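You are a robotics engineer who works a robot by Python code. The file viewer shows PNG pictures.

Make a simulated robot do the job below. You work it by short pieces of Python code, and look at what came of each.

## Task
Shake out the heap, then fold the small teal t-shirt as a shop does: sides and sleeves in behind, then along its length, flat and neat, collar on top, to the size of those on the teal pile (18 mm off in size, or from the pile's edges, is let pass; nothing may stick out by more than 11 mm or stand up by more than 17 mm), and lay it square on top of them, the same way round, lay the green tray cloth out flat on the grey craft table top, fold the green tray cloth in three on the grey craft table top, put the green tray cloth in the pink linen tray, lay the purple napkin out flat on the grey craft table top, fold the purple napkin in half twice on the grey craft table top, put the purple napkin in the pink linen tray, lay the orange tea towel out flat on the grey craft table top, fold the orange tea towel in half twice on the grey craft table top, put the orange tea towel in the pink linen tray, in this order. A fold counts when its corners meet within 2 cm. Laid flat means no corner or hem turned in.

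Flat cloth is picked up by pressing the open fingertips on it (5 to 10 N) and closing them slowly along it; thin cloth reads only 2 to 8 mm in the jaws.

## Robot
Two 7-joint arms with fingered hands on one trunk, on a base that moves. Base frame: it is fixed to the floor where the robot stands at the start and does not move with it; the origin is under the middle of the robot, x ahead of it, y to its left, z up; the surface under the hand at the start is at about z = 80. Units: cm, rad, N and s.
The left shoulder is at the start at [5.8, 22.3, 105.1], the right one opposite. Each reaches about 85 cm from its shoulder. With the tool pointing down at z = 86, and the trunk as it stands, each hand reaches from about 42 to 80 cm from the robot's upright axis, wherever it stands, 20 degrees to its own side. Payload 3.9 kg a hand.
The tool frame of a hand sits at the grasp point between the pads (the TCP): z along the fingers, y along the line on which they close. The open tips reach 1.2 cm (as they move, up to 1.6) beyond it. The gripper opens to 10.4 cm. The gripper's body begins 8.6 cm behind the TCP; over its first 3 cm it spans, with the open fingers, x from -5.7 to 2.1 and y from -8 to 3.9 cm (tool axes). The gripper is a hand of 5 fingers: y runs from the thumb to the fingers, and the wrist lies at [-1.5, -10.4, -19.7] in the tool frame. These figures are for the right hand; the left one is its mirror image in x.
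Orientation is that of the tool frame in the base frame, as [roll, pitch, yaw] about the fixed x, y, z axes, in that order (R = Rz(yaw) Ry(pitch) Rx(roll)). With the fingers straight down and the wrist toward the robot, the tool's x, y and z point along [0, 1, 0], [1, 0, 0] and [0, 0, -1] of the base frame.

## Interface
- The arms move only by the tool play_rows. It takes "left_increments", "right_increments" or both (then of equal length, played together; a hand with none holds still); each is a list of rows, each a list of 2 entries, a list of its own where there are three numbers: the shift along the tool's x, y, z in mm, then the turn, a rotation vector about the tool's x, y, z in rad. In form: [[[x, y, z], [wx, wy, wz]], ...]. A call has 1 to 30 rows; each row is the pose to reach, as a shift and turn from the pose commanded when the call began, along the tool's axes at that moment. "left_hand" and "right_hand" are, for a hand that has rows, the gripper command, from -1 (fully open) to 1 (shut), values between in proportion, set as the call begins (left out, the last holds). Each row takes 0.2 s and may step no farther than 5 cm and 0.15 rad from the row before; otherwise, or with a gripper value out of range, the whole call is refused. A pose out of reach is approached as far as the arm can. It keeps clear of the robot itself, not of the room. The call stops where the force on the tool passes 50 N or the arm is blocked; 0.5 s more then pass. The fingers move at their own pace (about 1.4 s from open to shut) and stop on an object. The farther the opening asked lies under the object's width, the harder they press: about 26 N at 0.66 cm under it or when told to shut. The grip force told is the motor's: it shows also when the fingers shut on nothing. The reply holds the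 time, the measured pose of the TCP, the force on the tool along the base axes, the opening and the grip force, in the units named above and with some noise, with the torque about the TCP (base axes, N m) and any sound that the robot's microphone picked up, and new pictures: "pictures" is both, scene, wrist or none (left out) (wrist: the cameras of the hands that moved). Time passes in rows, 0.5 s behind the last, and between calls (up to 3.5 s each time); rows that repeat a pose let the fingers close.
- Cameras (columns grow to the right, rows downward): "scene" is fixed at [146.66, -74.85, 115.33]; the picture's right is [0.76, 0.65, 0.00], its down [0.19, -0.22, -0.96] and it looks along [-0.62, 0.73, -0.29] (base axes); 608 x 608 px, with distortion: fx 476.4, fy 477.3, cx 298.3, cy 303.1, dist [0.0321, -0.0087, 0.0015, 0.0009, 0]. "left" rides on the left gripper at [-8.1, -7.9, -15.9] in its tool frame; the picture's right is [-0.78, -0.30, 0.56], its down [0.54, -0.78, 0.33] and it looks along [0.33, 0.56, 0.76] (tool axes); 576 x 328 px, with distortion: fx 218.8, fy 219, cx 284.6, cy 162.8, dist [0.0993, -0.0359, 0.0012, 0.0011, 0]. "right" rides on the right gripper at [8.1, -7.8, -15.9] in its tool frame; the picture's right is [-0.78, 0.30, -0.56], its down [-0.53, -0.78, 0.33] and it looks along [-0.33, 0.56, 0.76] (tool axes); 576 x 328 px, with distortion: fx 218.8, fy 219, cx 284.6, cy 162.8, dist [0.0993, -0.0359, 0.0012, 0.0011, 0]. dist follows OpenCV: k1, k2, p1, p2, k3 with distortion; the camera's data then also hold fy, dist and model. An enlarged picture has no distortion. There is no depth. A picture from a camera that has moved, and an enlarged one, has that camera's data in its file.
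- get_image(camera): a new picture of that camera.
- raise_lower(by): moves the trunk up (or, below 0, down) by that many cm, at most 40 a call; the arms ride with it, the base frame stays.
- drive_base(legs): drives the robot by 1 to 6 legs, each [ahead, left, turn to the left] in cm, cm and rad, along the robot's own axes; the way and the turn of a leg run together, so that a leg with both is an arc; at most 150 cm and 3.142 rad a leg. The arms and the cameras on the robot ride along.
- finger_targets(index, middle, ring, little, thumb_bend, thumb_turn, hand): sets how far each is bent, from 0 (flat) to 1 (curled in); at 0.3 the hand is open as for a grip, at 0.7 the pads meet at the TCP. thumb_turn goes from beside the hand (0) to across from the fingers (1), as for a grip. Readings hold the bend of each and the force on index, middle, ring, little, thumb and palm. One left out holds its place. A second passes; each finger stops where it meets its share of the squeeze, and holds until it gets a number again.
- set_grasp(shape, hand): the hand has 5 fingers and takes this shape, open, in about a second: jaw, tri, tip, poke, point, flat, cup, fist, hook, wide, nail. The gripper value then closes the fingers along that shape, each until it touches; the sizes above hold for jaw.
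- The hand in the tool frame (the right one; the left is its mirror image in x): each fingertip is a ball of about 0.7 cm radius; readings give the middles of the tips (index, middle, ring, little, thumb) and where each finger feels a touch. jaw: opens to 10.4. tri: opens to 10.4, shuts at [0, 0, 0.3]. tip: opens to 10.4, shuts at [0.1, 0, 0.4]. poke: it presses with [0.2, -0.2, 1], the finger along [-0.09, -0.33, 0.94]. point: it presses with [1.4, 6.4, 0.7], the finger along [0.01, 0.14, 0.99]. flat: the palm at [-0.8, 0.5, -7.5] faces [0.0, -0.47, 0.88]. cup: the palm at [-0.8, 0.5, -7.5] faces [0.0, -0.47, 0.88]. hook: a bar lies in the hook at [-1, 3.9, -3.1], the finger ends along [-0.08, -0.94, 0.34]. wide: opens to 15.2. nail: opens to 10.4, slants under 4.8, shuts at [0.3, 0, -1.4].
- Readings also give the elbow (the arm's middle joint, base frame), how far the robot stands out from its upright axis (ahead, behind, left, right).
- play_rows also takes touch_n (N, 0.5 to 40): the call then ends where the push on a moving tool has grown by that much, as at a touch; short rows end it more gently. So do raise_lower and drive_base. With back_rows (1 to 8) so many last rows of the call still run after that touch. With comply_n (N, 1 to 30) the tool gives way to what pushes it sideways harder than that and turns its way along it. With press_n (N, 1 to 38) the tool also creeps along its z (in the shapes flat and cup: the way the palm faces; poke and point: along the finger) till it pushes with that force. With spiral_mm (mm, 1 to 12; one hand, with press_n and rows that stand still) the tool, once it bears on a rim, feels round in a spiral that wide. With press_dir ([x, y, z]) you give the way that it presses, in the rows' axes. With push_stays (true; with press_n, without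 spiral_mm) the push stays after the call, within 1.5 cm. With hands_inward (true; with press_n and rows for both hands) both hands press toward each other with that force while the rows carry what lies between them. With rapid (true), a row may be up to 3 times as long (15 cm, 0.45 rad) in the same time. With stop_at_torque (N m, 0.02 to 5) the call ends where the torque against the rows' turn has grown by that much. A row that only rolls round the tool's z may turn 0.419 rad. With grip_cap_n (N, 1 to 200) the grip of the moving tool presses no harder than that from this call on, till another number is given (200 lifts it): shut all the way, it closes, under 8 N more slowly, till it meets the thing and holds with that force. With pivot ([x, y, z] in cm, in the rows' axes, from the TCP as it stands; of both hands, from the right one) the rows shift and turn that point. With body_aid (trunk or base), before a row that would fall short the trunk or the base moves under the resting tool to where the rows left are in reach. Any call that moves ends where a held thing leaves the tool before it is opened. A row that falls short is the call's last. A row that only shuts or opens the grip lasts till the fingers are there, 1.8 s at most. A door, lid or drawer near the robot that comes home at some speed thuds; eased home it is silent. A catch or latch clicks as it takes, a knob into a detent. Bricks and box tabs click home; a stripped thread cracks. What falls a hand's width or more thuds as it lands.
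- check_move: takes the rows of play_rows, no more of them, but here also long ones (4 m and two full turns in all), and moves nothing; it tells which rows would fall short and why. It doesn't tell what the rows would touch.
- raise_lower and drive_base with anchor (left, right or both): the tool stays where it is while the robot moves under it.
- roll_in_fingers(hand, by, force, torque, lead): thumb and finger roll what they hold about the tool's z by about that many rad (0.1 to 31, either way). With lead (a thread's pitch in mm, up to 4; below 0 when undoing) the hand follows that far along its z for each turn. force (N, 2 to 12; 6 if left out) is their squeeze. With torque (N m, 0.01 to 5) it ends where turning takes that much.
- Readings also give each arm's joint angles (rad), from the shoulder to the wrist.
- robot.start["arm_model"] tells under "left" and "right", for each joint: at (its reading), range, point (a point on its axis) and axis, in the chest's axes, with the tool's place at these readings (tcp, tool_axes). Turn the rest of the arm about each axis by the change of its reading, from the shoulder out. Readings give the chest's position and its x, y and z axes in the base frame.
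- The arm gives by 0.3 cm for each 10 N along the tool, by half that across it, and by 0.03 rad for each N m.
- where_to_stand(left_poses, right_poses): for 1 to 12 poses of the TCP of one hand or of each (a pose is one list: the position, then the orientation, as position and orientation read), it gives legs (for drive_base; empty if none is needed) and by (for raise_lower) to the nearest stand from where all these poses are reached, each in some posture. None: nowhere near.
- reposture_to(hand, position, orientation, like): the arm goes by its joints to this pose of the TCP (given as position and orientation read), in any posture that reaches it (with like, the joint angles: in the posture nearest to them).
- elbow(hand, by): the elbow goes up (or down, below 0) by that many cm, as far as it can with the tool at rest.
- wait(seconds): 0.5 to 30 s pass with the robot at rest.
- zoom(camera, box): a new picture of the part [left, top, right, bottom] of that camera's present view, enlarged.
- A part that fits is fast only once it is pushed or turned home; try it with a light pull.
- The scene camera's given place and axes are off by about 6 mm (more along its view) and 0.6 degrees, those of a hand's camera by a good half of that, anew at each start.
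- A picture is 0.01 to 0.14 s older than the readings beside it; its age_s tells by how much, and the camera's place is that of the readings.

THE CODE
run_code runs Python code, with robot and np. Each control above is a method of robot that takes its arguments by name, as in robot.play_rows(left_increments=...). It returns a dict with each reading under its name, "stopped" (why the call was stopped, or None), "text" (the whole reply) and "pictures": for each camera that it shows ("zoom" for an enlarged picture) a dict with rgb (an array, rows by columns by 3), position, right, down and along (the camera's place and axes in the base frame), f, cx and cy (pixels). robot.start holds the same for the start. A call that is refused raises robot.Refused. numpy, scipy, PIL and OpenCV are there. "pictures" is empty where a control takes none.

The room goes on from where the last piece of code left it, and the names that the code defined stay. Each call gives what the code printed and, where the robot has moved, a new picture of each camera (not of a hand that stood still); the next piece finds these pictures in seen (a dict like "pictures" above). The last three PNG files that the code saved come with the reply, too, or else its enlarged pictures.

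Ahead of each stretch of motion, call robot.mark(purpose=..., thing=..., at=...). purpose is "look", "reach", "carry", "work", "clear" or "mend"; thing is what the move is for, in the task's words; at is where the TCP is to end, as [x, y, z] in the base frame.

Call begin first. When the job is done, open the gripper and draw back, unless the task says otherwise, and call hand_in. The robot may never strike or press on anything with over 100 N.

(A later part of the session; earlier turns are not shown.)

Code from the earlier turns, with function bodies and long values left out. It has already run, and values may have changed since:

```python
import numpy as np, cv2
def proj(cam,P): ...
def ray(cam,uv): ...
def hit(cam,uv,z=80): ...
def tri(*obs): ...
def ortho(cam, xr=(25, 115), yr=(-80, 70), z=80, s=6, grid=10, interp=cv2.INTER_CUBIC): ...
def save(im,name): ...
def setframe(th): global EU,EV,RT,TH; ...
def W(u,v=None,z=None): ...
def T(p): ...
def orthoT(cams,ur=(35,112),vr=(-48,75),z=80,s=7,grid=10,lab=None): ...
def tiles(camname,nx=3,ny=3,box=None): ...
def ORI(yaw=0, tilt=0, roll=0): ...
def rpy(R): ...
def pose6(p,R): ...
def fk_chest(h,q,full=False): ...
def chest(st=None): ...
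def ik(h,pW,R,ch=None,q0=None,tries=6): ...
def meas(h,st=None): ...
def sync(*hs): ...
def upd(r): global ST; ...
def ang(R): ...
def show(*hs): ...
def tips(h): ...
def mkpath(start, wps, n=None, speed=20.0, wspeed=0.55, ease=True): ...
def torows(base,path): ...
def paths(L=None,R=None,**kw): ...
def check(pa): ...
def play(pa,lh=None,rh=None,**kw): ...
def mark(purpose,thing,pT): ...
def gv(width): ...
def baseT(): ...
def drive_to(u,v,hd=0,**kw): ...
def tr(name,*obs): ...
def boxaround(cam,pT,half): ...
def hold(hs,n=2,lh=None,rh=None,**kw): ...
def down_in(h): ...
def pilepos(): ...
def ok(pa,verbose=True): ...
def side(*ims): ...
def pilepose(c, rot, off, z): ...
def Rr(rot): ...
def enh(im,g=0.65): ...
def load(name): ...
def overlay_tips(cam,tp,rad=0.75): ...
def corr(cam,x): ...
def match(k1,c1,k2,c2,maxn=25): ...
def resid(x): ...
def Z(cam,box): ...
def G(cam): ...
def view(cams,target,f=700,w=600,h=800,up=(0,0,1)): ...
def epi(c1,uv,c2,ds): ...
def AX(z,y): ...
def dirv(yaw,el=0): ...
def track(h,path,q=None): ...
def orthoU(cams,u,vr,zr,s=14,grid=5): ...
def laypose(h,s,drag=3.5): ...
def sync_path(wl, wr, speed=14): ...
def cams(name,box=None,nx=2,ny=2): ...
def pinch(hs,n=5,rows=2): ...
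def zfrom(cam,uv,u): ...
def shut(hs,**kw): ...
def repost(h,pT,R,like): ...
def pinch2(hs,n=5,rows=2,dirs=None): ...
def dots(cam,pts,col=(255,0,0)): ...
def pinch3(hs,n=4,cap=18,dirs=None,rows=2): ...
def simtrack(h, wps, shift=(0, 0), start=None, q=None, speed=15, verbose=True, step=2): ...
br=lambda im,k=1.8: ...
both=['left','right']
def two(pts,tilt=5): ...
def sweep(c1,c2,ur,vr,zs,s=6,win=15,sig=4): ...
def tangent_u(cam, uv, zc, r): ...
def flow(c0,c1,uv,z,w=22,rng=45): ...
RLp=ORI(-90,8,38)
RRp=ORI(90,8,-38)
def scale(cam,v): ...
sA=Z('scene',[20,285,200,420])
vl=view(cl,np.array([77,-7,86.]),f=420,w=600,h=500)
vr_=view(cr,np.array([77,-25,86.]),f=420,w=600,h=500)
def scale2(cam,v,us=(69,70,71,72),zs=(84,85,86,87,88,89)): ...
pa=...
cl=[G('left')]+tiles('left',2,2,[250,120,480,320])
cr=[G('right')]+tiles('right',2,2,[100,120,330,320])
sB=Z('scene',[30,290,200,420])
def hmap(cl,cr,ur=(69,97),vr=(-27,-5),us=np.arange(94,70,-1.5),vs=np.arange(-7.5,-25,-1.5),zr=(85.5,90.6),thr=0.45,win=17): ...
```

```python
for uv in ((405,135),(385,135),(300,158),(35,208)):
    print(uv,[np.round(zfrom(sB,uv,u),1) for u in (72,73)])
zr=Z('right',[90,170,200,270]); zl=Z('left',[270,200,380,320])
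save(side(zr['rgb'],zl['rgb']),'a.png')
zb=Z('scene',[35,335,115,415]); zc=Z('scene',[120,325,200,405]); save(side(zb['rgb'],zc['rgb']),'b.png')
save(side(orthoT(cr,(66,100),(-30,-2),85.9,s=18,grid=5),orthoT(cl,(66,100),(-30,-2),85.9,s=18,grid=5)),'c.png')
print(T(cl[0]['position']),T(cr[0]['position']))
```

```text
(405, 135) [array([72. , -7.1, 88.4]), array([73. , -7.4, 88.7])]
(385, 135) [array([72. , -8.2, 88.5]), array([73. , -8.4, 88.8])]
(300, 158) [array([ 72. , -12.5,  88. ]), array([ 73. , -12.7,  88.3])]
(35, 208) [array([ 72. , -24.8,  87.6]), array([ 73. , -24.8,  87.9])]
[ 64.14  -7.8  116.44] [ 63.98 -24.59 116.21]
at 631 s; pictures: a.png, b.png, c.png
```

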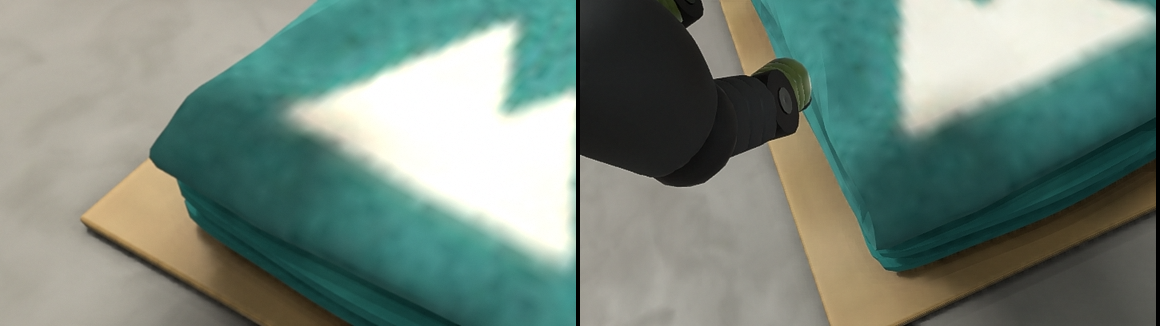

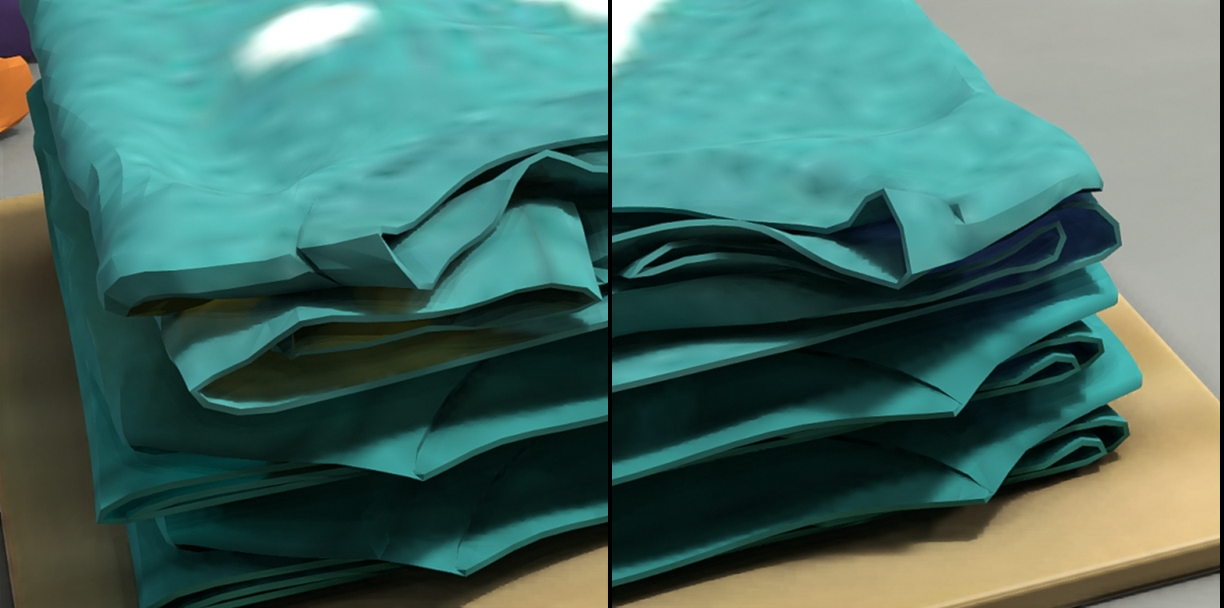

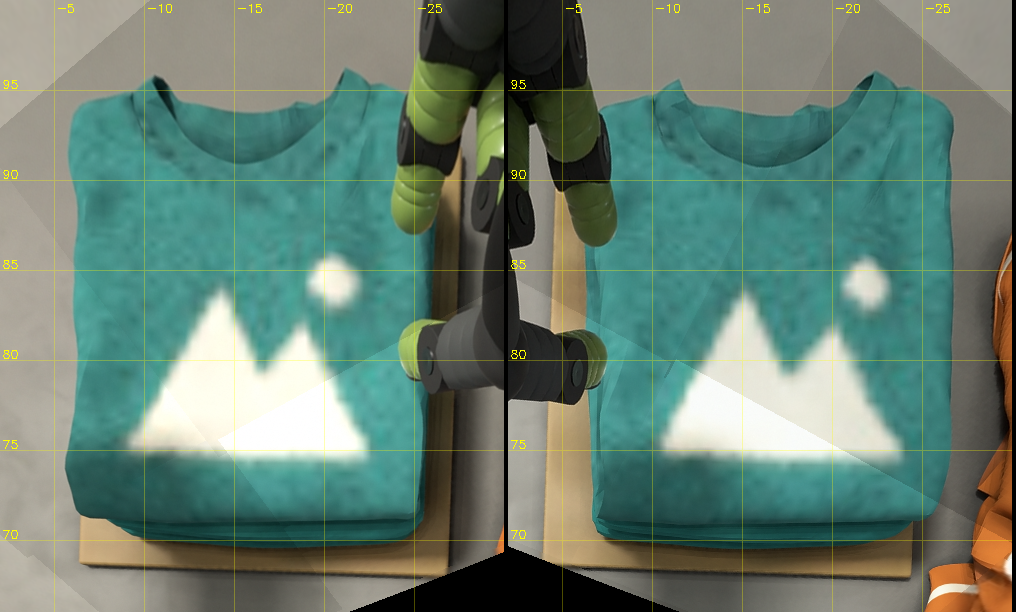

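```python
mark('work','small teal t-shirt, press the fold flat',[73.3,-8.9,86.9])
RP=ORI(0,0,-10)
pa=paths(L=[([73.5,-8.6,91],RP),([73.2,-8.9,87.2],RP)],speed=10)
if ok(pa): play(pa,lh=gv(0.6))
hold(['left'],4,press_n=4); show('left')
mark('clear','small teal t-shirt on the teal pile',[74,-4,100])
pa=paths(L=[([73.2,-8.9,91],RP),([74.8,-6.9,100],ORI(-5,10,-22))],speed=14)
play(pa,lh=gv(3))
cl=[G('left')]+tiles('left',2,2,[250,120,480,320])
save(side(orthoT(cams('right'),(66,100),(-30,-2),87.5,s=18,grid=5),orthoT(cl,(66,100),(-30,-2),87.5,s=18,grid=5)),'a.png')
sC=Z('scene',[30,290,200,420]); save(side(sB['rgb'],sC['rgb']),'b.png')
```

```text
OK
L T [73.21 -8.86 86.88] ytr [ -0.4   0.1 -10.2] F [ 0.1 -1.   0.9] w 0.82 gf 11.0 ff [0.0, 0.0, 0.0, 0.0, 0.1, 0.1] q [ 1.52  0.49 -1.21  1.57  0.91 -1.34  1.06]
  t 634.7 stopped None
at 636 s; pictures: scene, left, a.png, b.png
```

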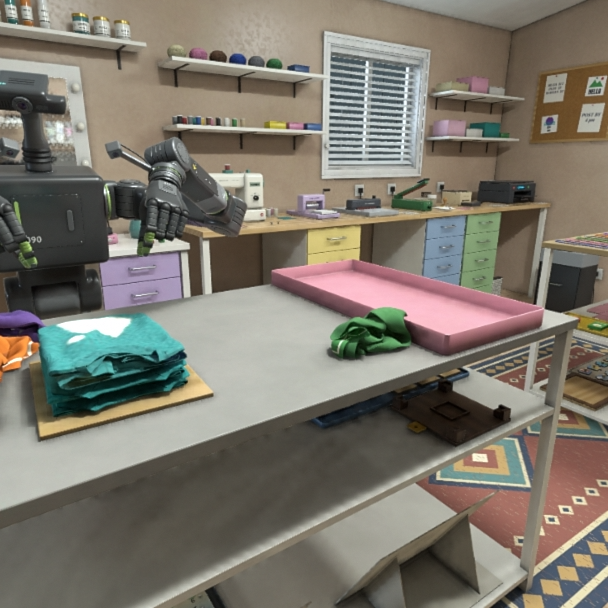

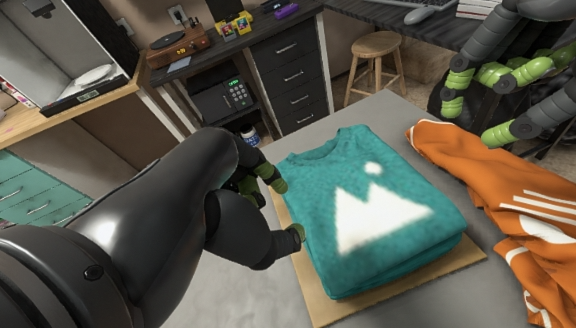

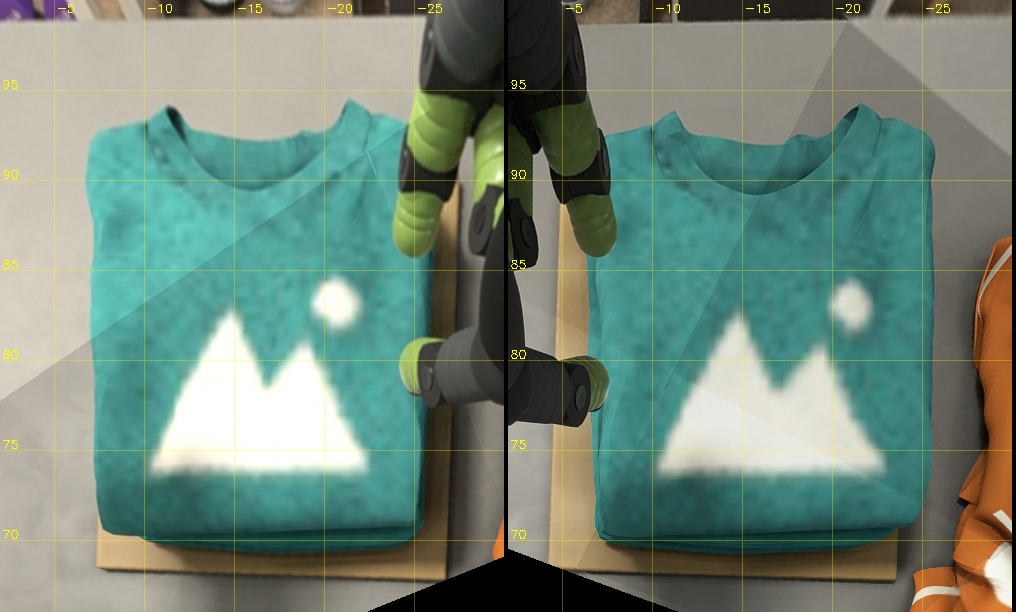

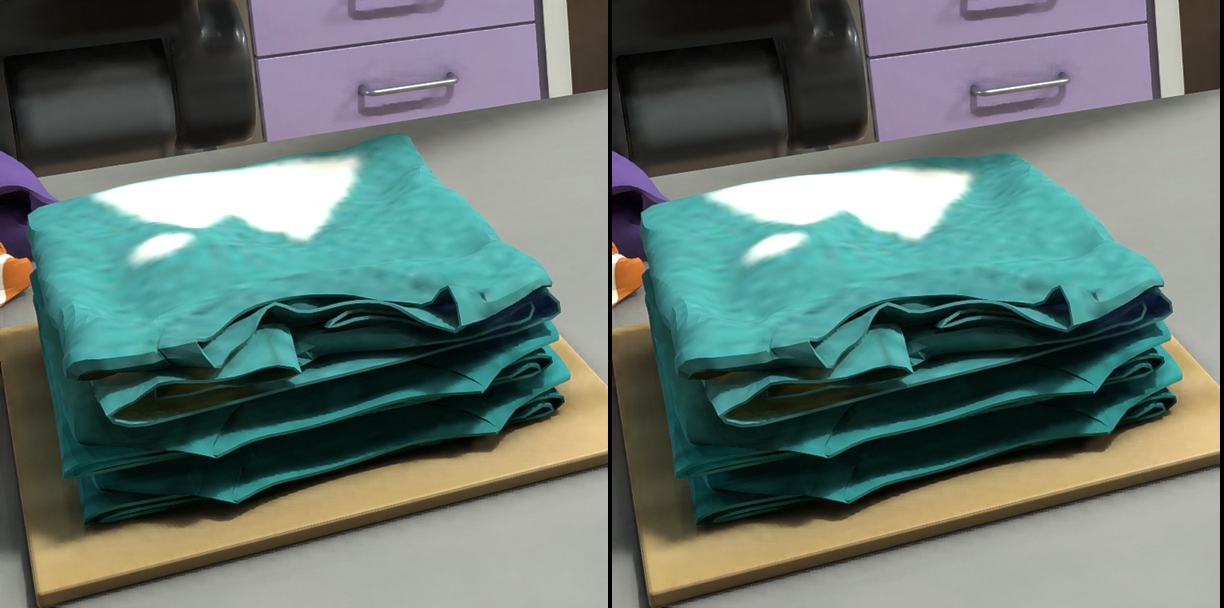

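```python
zg=Z('scene',[322,290,422,370]); save(zg['rgb'],'a.png')
cs=tiles('scene',4,2,[0,250,608,480])
save(orthoT(cs,(35,112),(-48,80),80.3,s=8,grid=10),'b.png')
import json
```

```text
at 636 s; pictures: a.png, b.png
```

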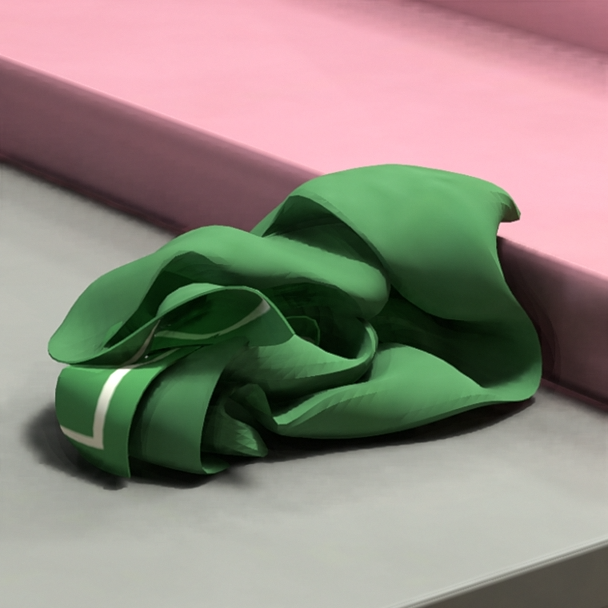

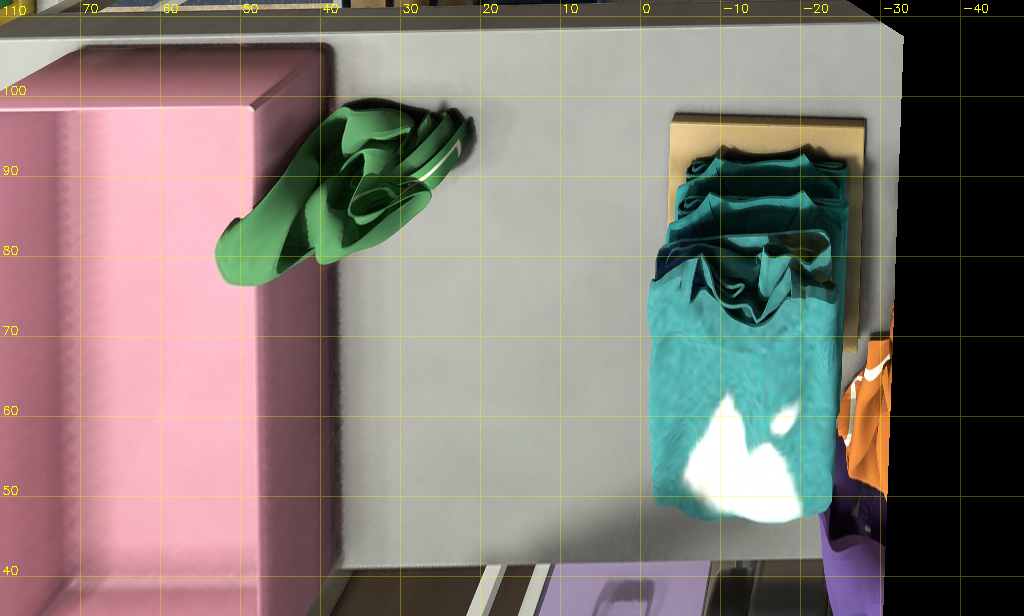

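```python
mark('reach','green tray cloth',[90,25,90])
drive_to(9.5,18.0)
show()
cl=cams('left'); cr=cams('right')
vl=view(cl,np.array([94,29,83]),f=1100,w=600,h=500); vr_=view(cr,np.array([94,29,83]),f=1200,w=600,h=500)
save(side(vl['rgb'],vr_['rgb']),'a.png')
```

```text
base [ 9.48 17.45  0.34] None
L T [74.29 26.5  99.94] ytr [ -4.5  10.  -21.9] F [-0.4  0.2  0.2] w 3.2 gf 0.1 ff [0.0, 0.0, 0.0, 0.1, 0.1, 0.1] q [ 1.61  0.59 -1.01  1.58  1.07 -1.23  0.91]
R T [ 74.25   8.6  100.03] ytr [ 5.  10.1 22. ] F [-0.3 -0.7  0.4] w 2.48 gf 0.0 ff [0.1, 0.0, 0.1, 0.0, 0.0, 0.1] q [ 1.68  0.62 -1.12  1.58  1.13 -1.16  0.94]
  t 639.1 stopped None
at 639 s; pictures: scene, right, left, a.png
```

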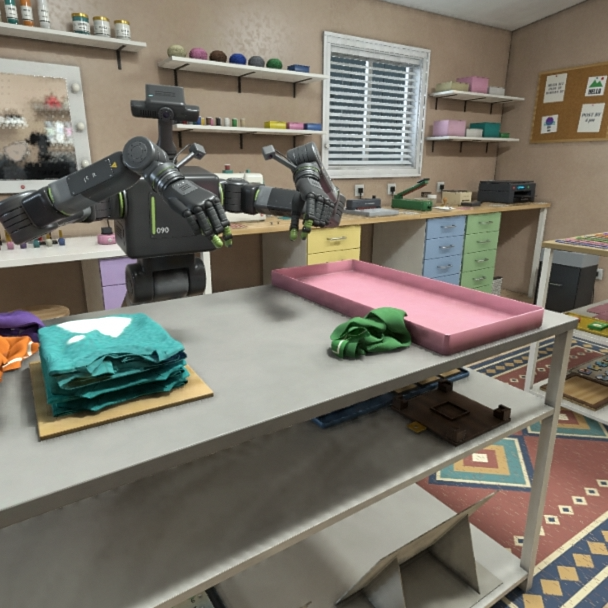

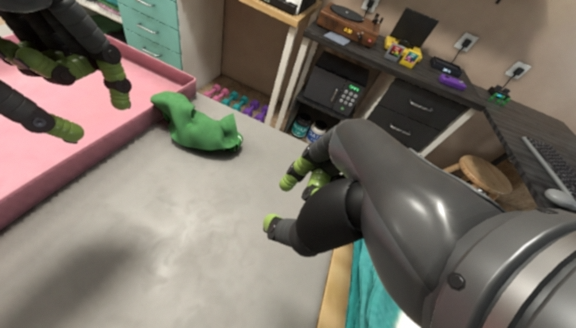

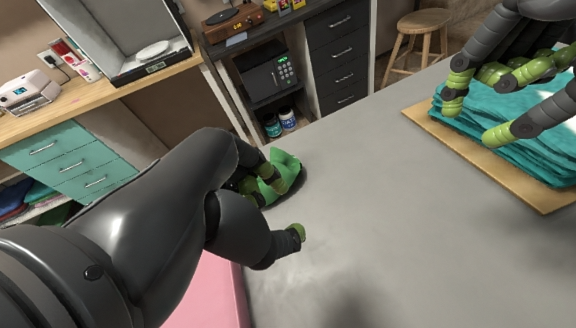

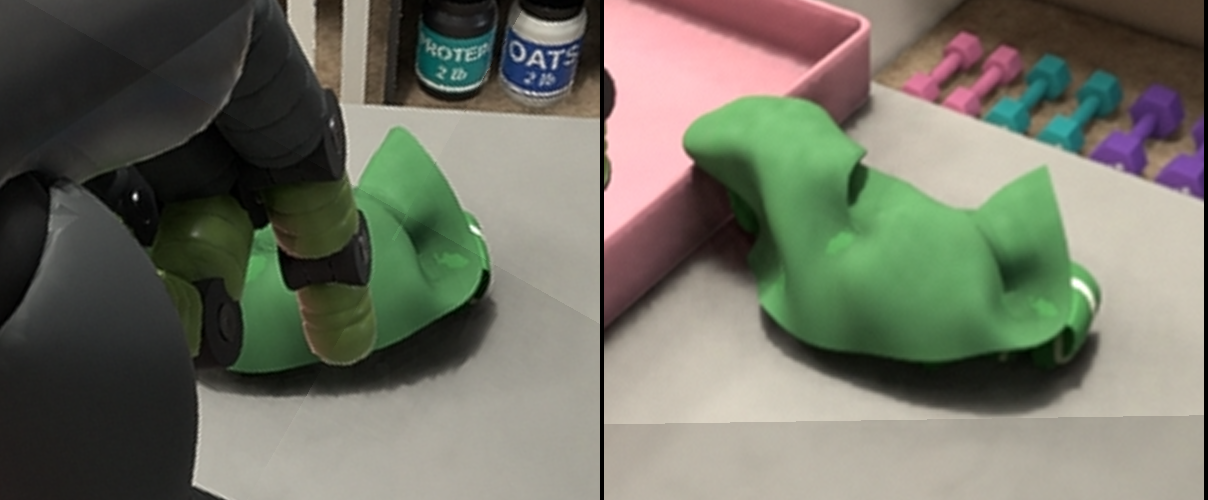

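```python
zg=Z('scene',[322,290,422,370])
p=tr('peak',(vl,(397,127)),(vr_,(441,166))); print(proj(zg,W(p)))
p2=tr('near right bulge',(vl,(478,285)),(vr_,(462,328))); print(proj(zg,W(p2)))
print('table corner',np.round(T(hit(zg,(128,478),80.3)),1), np.round(T(hit(zg,(218,472),80.3)),1))
print(epi(zg,(520,218),vr_,[95,97,99,101,103]))
print(epi(zg,(295,335),vr_,[85,87,89,91]))
z2=Z('scene',[325,315,385,365]); save(z2['rgb'],'a.png')
save(Z('right',[140,80,260,165])['rgb'],'b.png')
```

```text
peak [99.2  25.42 85.53] [0.01 0.01]
[270.6  317.48]
near right bulge [93.94 21.56 82.24] [0.29 0.29]
[ 60.   390.21]
table corner [97.  21.9 80.3] [98.1 24.6 80.3]
[([99.0, 35.9, 86.8], [231.0, 65.0]), ([97.7, 37.3, 86.2], [189.0, 81.0]), ([96.4, 38.6, 85.6], [147.0, 97.0]), ([95.0, 40.0, 85.0], [105.0, 113.0]), ([93.7, 41.4, 84.4], [63.0, 128.0])]
[([102.2, 23.7, 86.2], [512.0, 129.0]), ([100.8, 25.0, 85.5], [468.0, 149.0]), ([99.4, 26.3, 84.9], [425.0, 169.0]), ([98.0, 27.5, 84.2], [381.0, 189.0])]
at 639 s; pictures: a.png, b.png
```

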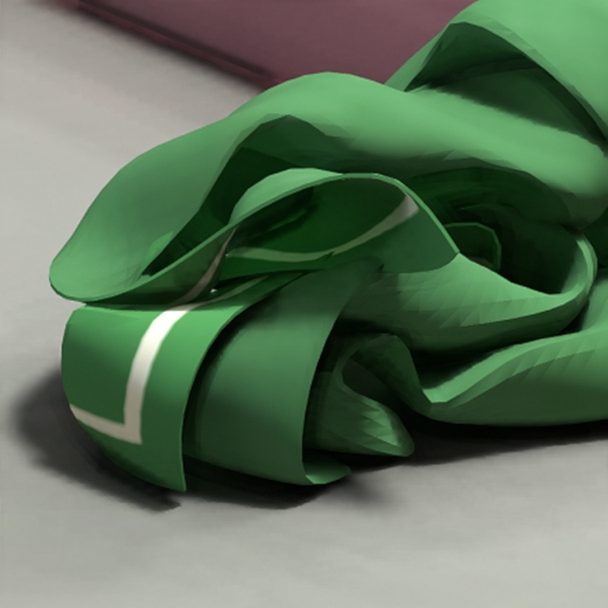

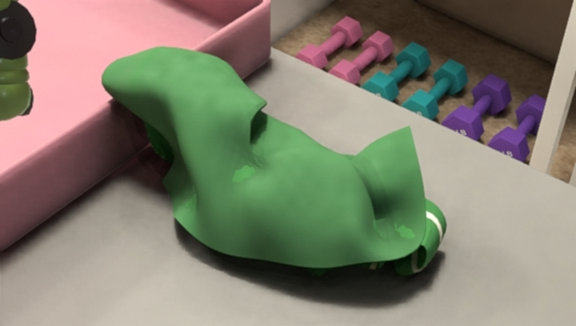

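```python
RG=ORI(15,45,10)
pa=sync_path([([68,38,101],ORI(-5,10,-18)),([62,43,101],ORI(-5,10,-15))],[([78,15,95],ORI(10,28,16)),([83,22.5,88],RG)],speed=16)
for h in pa: print(h,[(e,np.round(el).tolist()) for e,q,el in track(h,pa[h][::4])])
if ok(pa): play(pa,rh=gv(4))
show()
cl=cams('left'); cr=cams('right')
zr=Z('right',[130,70,330,210]); save(br(zr['rgb'],1.3),'a.png')
vl=view(cl,np.array([93,29,83]),f=1300,w=600,h=450); save(vl['rgb'],'b.png')
```

```text
left [(np.float64(0.0), [42.0, 58.0, 102.0]), (np.float64(0.0), [36.0, 65.0, 102.0]), (np.float64(0.0), [30.0, 69.0, 103.0])]
right [(np.float64(0.0), [43.0, -22.0, 103.0]), (np.float64(0.0), [45.0, -18.0, 98.0]), (np.float64(0.0), [44.0, -10.0, 90.0])]
OK
L T [ 62.02  43.12 101.06] ytr [ -5.1  10.  -15.2] F [ 0.8 -0.2  0. ] w 3.2 gf 0.1 ff [0.0, 0.0, 0.0, 0.1, 0.0, 0.0] q [ 1.52  1.15 -0.85  2.    1.34 -1.3   0.78]
R T [82.61 22.49 88.19] ytr [14.8 44.9 10.1] F [ 0.2  0.5 -0.5] w 3.76 gf 0.1 ff [0.1, 0.0, 0.0, 0.1, 0.0, 0.0] q [ 1.28  0.26 -1.18  1.33 -0.06 -0.61  1.26]
  t 641.9 stopped None
at 642 s; pictures: scene, right, left, a.png, b.png
```

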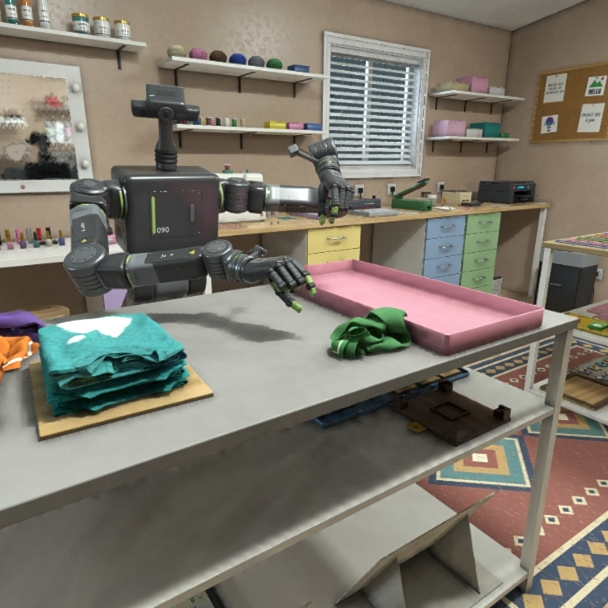

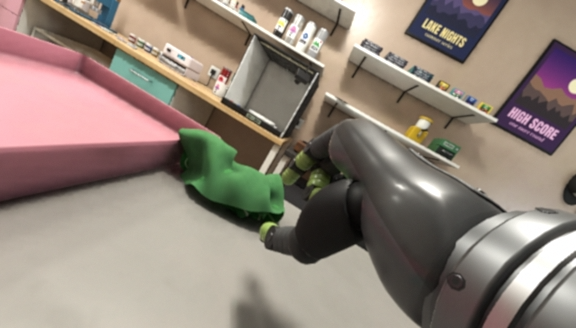

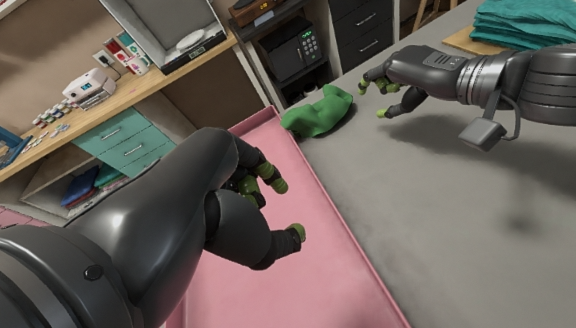

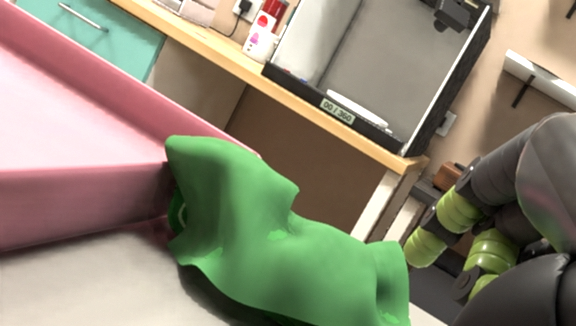

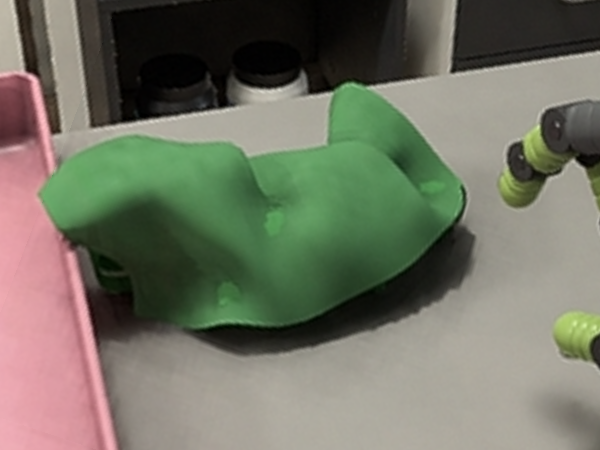

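```python
zr=Z('right',[165,120,295,232]); zl=Z('left',[270,75,365,148])
save(br(zr['rgb'],1.6),'a.png'); save(br(zl['rgb'],1.6),'b.png')
print(T(zr['position']),T(zl['position']))
```

```text
[64.29 22.91 94.59] [ 51.02  40.07 117.24]
at 642 s; pictures: a.png, b.png
```

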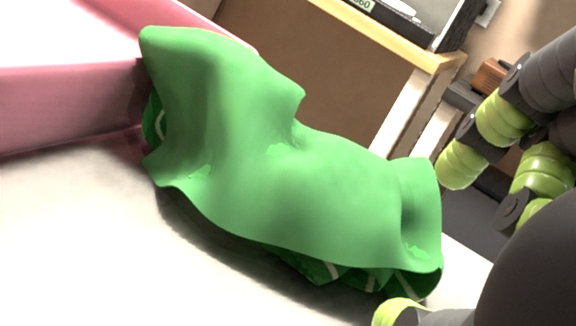

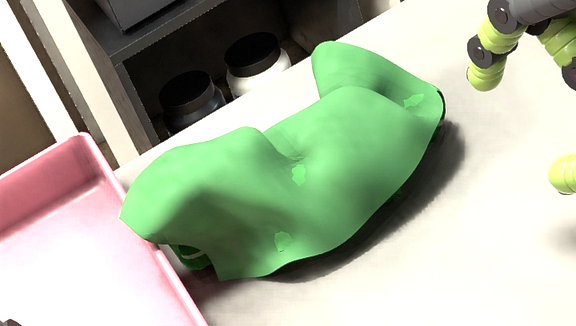

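```python
tr('B?',(zl,(218,279)),(zr,(157,186)))
tr('B2?',(zl,(218,279)),(zr,(142,160)))
tr('spot1',(zl,(281,242)),(zr,(200,173)))
tr('spot2',(zl,(299,175)),(zr,(278,150)))
tr('spot3',(zl,(413,100)),(zr,(413,251)))
# hem curve: match by epipolar
hemR=np.array([(142,160),(157,186),(178,186),(195,207),(225,230),(270,245),(320,260),(370,268),(410,271),(432,272),(443,262),(440,200),(435,160)],float)
hemL=np.array([(218,279),(262,276),(290,262),(340,245),(365,220),(400,190),(425,150),(440,120),(443,100),(420,80),(380,58),(335,41)],float)
def dens(P,n=20): return np.concatenate([np.linspace(P[i],P[i+1],n,endpoint=False) for i in range(len(P)-1)]+[P[-1:]])
DL=dens(hemL)
for q in hemR:
    es=[(tri((zl,tuple(a)),(zr,tuple(q)))) for a in DL]; e=np.array([x[1][0] for x in es]); 
    idx=[i for i in range(len(e)) if (i==0 or e[i]<=e[i-1]) and (i==len(e)-1 or e[i]<=e[i+1]) and e[i]<0.3]
    print(q,[np.round(T(es[i][0]),1).tolist() for i in idx])
```

```text
B? [94.82 36.21 78.08] [0.08 0.08]
B2? [92.51 36.43 80.09] [0.04 0.04]
spot1 [90.38 32.8  82.13] [0.06 0.06]
spot2 [91.41 30.48 84.6 ] [0.05 0.05]
spot3 [93.86 22.86 83.09] [0.1 0.1]
[142. 160.] [[89.0, 34.7, 81.9]]
[157. 186.] [[90.5, 34.3, 80.5]]
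[178. 186.] [[88.7, 32.7, 82.0]]
[195. 207.] [[89.1, 31.8, 81.4]]
[225. 230.] [[88.8, 30.1, 81.4]]
[270. 245.] [[89.3, 28.2, 81.6]]
[320. 260.] [[89.4, 26.1, 82.2]]
[370. 268.] [[90.5, 24.1, 82.6]]
[410. 271.] [[91.5, 22.6, 83.1]]
[432. 272.] [[92.8, 21.7, 83.1]]
[443. 262.] [[96.5, 21.3, 82.3]]
[440. 200.] [[102.2, 23.2, 83.4]]
[435. 160.] [[92.6, 24.3, 87.6]]
at 642 s; pictures: none, as the robot has not moved
```

```python
mark('reach','green tray cloth, near corner',[90.2,32.8,82.4])
RB=ORI(0,44,10)
pa=sync_path([([72,39,96],ORI(-3,25,-3)),([82,33,86],RB),([85.5,32.8,82.8],RB)],[([78,12,91],ORI(12,35,15)),([75,6,94],ORI(10,28,20)),([74,5,95],ORI(10,25,22))],speed=16)
for h in pa: print(h,[(e,np.round(el).tolist()) for e,q,el in track(h,pa[h][::3])])
if ok(pa): play(pa,lh=gv(2.4))
show(); tl=tips('left'); print(tl[[0,4]])
zl=Z('left',[200,110,400,270]); zr=Z('right',[100,80,260,190])
save(dots(zl,[tl[0]+[4.7,0,-0.4],tl[4]+[4.7,0,-0.4]]),'a.png'); save(dots(zr,[tl[0]+[4.7,0,-0.4],tl[4]+[4.7,0,-0.4]]),'b.png')
```

```text
left [(np.float64(0.0), [31.0, 68.0, 102.0]), (np.float64(0.0), [35.0, 65.0, 100.0]), (np.float64(0.0), [39.0, 60.0, 95.0]), (np.float64(0.0), [42.0, 54.0, 91.0])]
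right [(np.float64(0.0), [44.0, -13.0, 92.0]), (np.float64(0.0), [42.0, -21.0, 95.0]), (np.float64(0.0), [40.0, -25.0, 98.0]), (np.float64(0.0), [39.0, -27.0, 100.0])]
OK
L T [85.48 32.78 82.96] ytr [-0.1 44.1 10.2] F [-0.3  0.1  0.3] w 2.41 gf 0.2 ff [0.0, 0.0, 0.0, 0.0, 0.0, 0.0] q [ 1.23  0.44 -1.22  1.36 -0.29 -0.99  1.33]
R T [73.91  4.84 94.8 ] ytr [ 9.9 25.1 22.2] F [-0.1 -0.  -0.5] w 3.76 gf 0.1 ff [0.0, 0.0, 0.0, 0.0, 0.2, 0.1] q [ 1.56  0.86 -1.27  1.76  0.96 -0.71  0.96]
  t 645.5 stopped None
[[87.06 32.81 84.07]
 [84.27 32.83 81.36]]
at 646 s; pictures: scene, right, left, a.png, b.png
```

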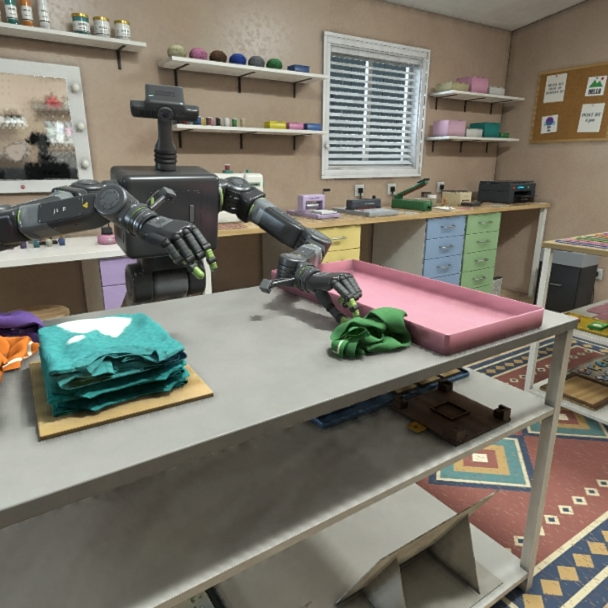

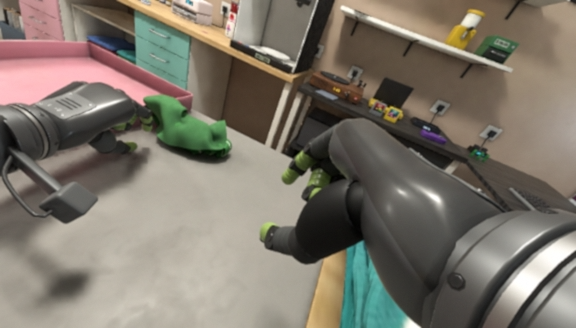

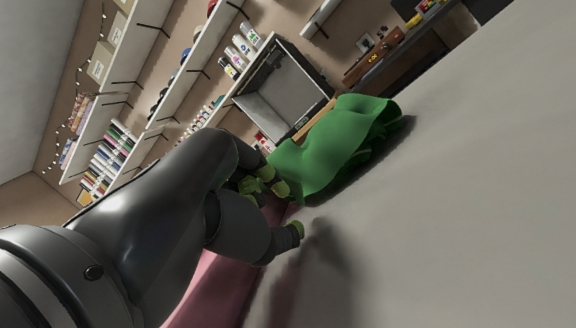

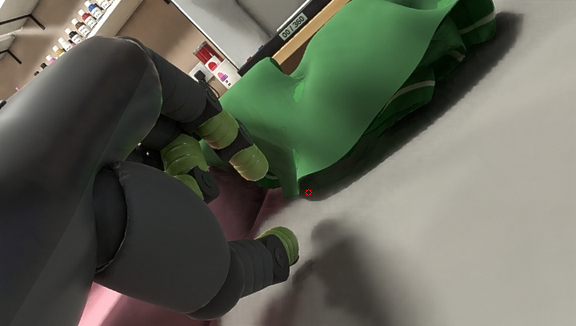

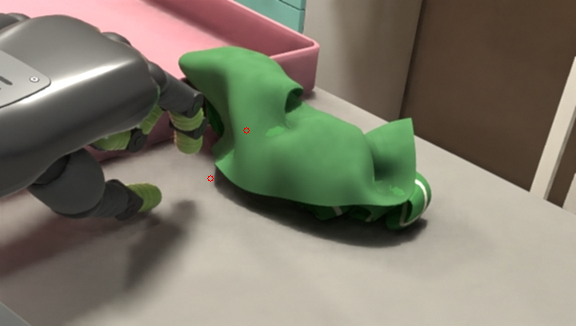

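```python
zl=Z('left',[270,165,345,225]); zr=Z('right',[140,110,190,160])
vl=view([zl],np.array([90,34,81.5]),f=1300,w=600,h=450)
save(side(br(vl['rgb'],2.2),br(zr['rgb'],1.5)),'a.png')
```

```text
at 646 s; pictures: a.png
```

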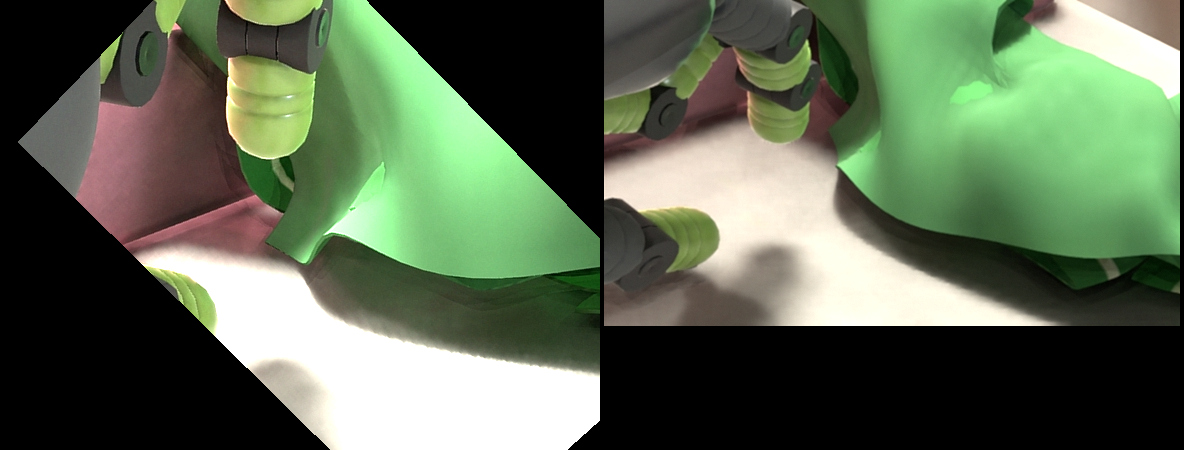

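```python
pB=tr('corner B',(vl,(265,242)),(zr,(225,130)))
pw=tr('wave top',(vl,(328,234)),(zr,(235,163)))
tr('spot',(vl,(378,178)),(zr,(270,140)))
```

```text
corner B [92.78 36.62 80.06] [0.01 0.01]
wave top [89.97 33.4  81.44] [0.03 0.03]
spot [90.36 32.56 82.53] [0.01 0.01]
at 646 s; pictures: none, as the robot has not moved
```

```python
pa=paths(L=[([88.5,33.1,82.35],RB),([91.9,33.3,82.3],RB)],speed=6)
if ok(pa): play(pa)
show('left'); print(tips('left')[[0,4]])
shut(['left'],grip_cap_n=18)
mark('work','green tray cloth, lay it out flat',[68,31,88])
pa=paths(L=[([89,32,86],RB),([80,31,88],ORI(0,38,5))],speed=10)
if ok(pa): play(pa)
show('left')
save(Z('scene',[280,260,430,380])['rgb'],'a.png')
```

```text
OK
L T [91.81 33.42 82.54] ytr [-0.  44.  10.3] F [-0.9  0.3  1.7] w 2.43 gf 0.0 ff [0.0, 0.0, 0.0, 0.0, 0.9, 0.1] q [ 1.32  0.29 -1.22  0.96 -0.31 -0.76  1.38]
  t 647.3 stopped None
[[93.39 33.45 83.65]
 [90.6  33.47 80.94]]
L T [91.8  33.42 82.5 ] ytr [ 0.  44.1 10.2] F [-0.4 -0.  -0.7] w 0.0 gf 12.5 ff [0.0, 0.0, 0.0, 0.1, 0.0, 0.0] q [ 1.32  0.29 -1.22  0.96 -0.31 -0.76  1.38]
  t 648.8 stopped None
OK
L T [79.88 31.17 88.08] ytr [ 0.1 38.1  5.2] F [-0.4 -0.8  0.5] w 0.0 gf 18.3 ff [0.1, 0.1, 0.0, 0.1, 0.1, 0.0] q [ 1.3   0.55 -1.18  1.67 -0.   -1.16  1.19]
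  t 651.2 stopped None
at 651 s; pictures: scene, left, a.png
```

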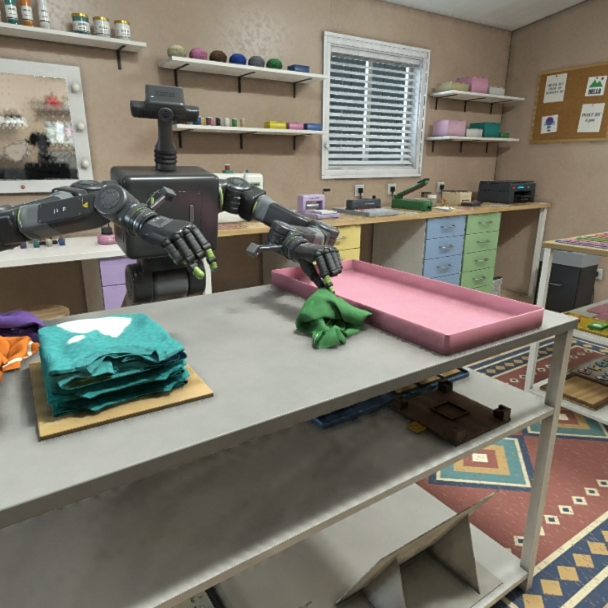

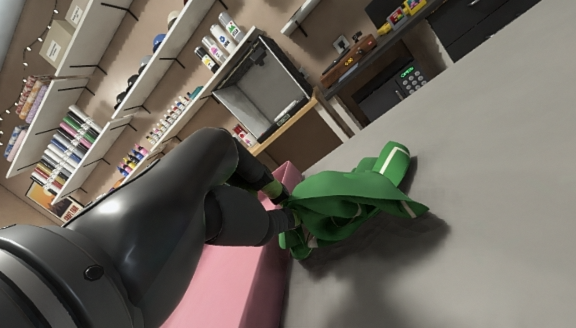

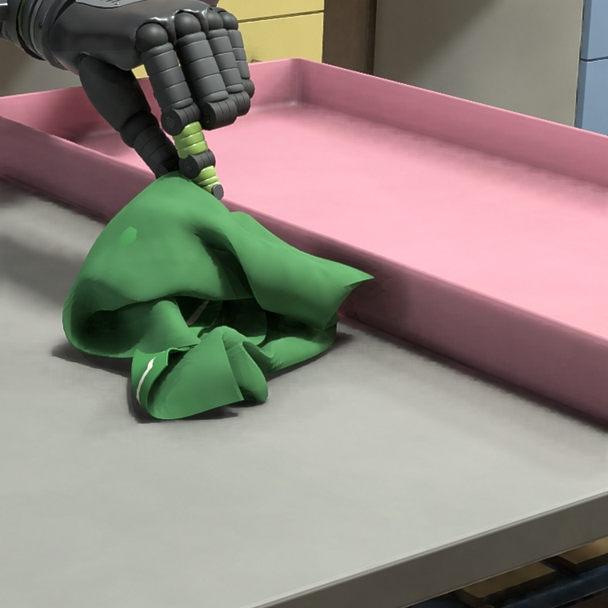

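```python
pa=paths(L=[([74,28,105],ORI(0,40,0)),([66,24,132],ORI(-10,50,-10))],speed=22)
print([(e,np.round(el).tolist()) for e,q,el in track('left',pa['left'][::3])])
if ok(pa): play(pa)
upd(robot.wait(seconds=1.0))
show()
zs=Z('scene',[150,70,410,360]); save(zs['rgb'],'a.png')
```

```text
[(np.float64(0.0), [42.0, 55.0, 94.0]), (np.float64(0.0), [43.0, 56.0, 98.0]), (np.float64(0.0), [44.0, 55.0, 103.0]), (np.float64(0.0), [45.0, 54.0, 109.0]), (np.float64(0.0), [45.0, 52.0, 113.0])]
OK
L T [ 65.96  23.95 131.83] ytr [-10.2  50.1  -9.9] F [ 1.1 -0.5 -1.3] w 0.0 gf 17.7 ff [0.0, 0.0, 0.0, 0.0, 0.1, 0.0] q [ 1.98  0.43 -0.74  1.72  0.74 -1.42  0.82]
R T [73.92  4.83 94.84] ytr [10.  25.1 22.2] F [ 0.1  0.3 -0.6] w 3.76 gf 0.1 ff [0.0, 0.0, 0.0, 0.1, 0.0, 0.0] q [ 1.57  0.86 -1.26  1.76  0.96 -0.71  0.95]
  t 656.2 stopped None
at 656 s; pictures: scene, left, a.png
```

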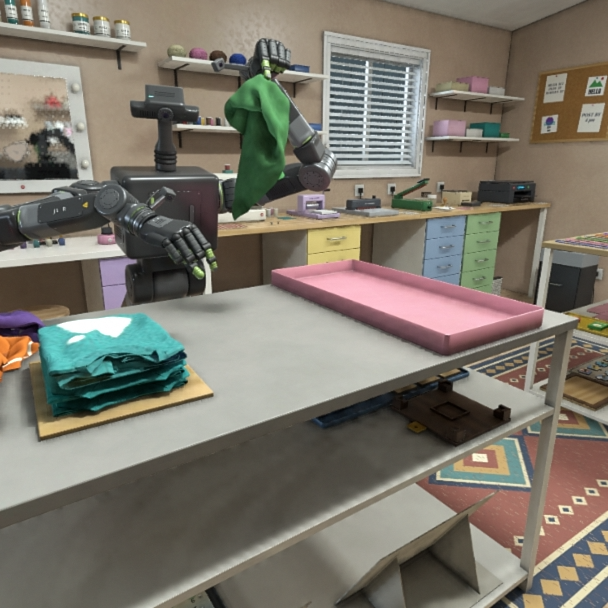

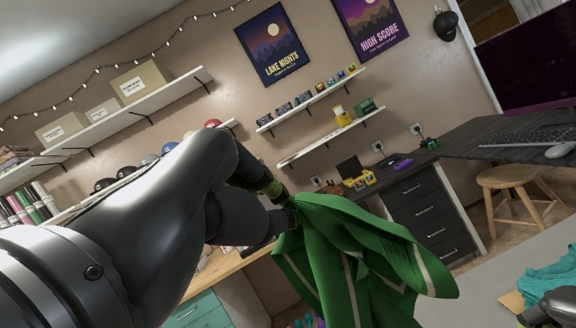

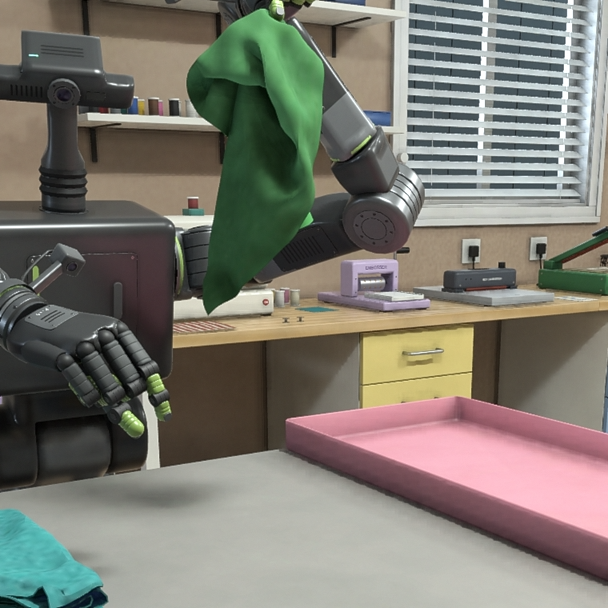

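```python
zs=Z('scene',[185,60,345,230]); save(zs['rgb'],'a.png')
zl=Z('left',[260,180,470,328]); save(br(zl['rgb'],1.8),'b.png')
print(T(zl['position']))
```

```text
[ 47.04  21.77 137.21]
at 656 s; pictures: a.png, b.png
```

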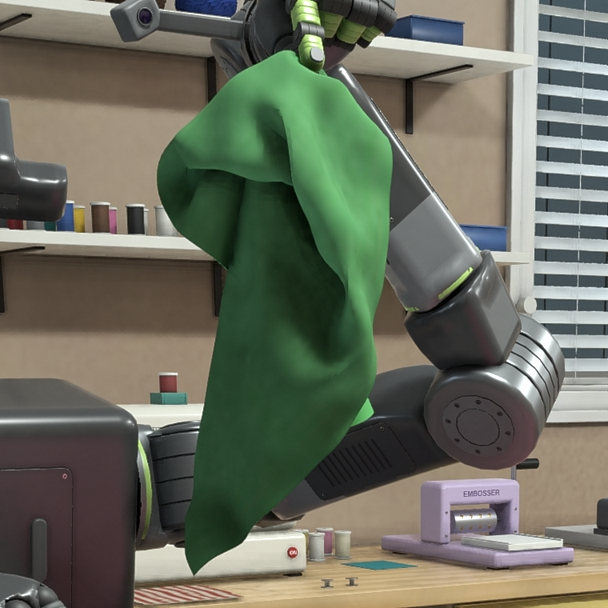

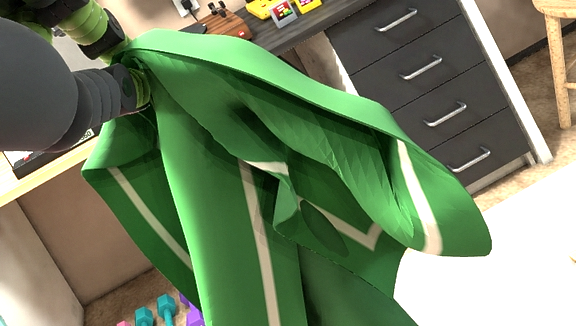

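```python
for u in (62,66,70): print(np.round(zfrom(zs,(193,575),u),1),np.round(zfrom(zs,(372,412),u),1))
mark('reach','green tray cloth, lowest corner',[66,19,101])
RH=ORI(0,0,68)
pa=paths(R=[([68,3,98],ORI(5,12,45)),([64,7,100],RH)],speed=15)
print([(e,q,np.round(el).tolist()) for e,q,el in track('right',pa['right'][::3])])
if ok(pa): play(pa,rh=gv(5))
show('right')
zs=Z('scene',[185,120,305,240]); save(zs['rgb'],'a.png')
cr=cams('right')
```

```text
[ 62.   17.2 102.4] [ 62.   30.3 112.2]
[ 66.   15.3 102.9] [ 66.   27.9 112.3]
[ 70.   13.4 103.5] [ 70.   25.5 112.4]
[(np.float64(0.0), array([ 1.57,  0.89, -1.26,  1.77,  1.05, -0.7 ,  0.94]), [37.0, -29.0, 101.0]), (np.float64(0.0), array([ 1.54,  1.  , -1.18,  1.81,  1.39, -0.69,  0.88]), [35.0, -31.0, 101.0]), (np.float64(0.0), array([ 1.47,  1.07, -1.13,  1.87,  1.6 , -0.62,  1.  ]), [32.0, -33.0, 101.0]), (np.float64(0.0), array([ 1.42,  1.06, -1.13,  1.95,  1.57, -0.51,  1.24]), [32.0, -33.0, 100.0])]
OK
R T [64.03  6.87 99.95] ytr [-0.1  0.1 68.1] F [ 0.4 -0.5 -0.1] w 4.81 gf 0.0 ff [0.0, 0.0, 0.1, 0.0, 0.0, 0.0] q [ 1.45  1.08 -1.16  1.96  1.58 -0.5   1.24]
  t 658.5 stopped None
at 659 s; pictures: scene, right, a.png
```

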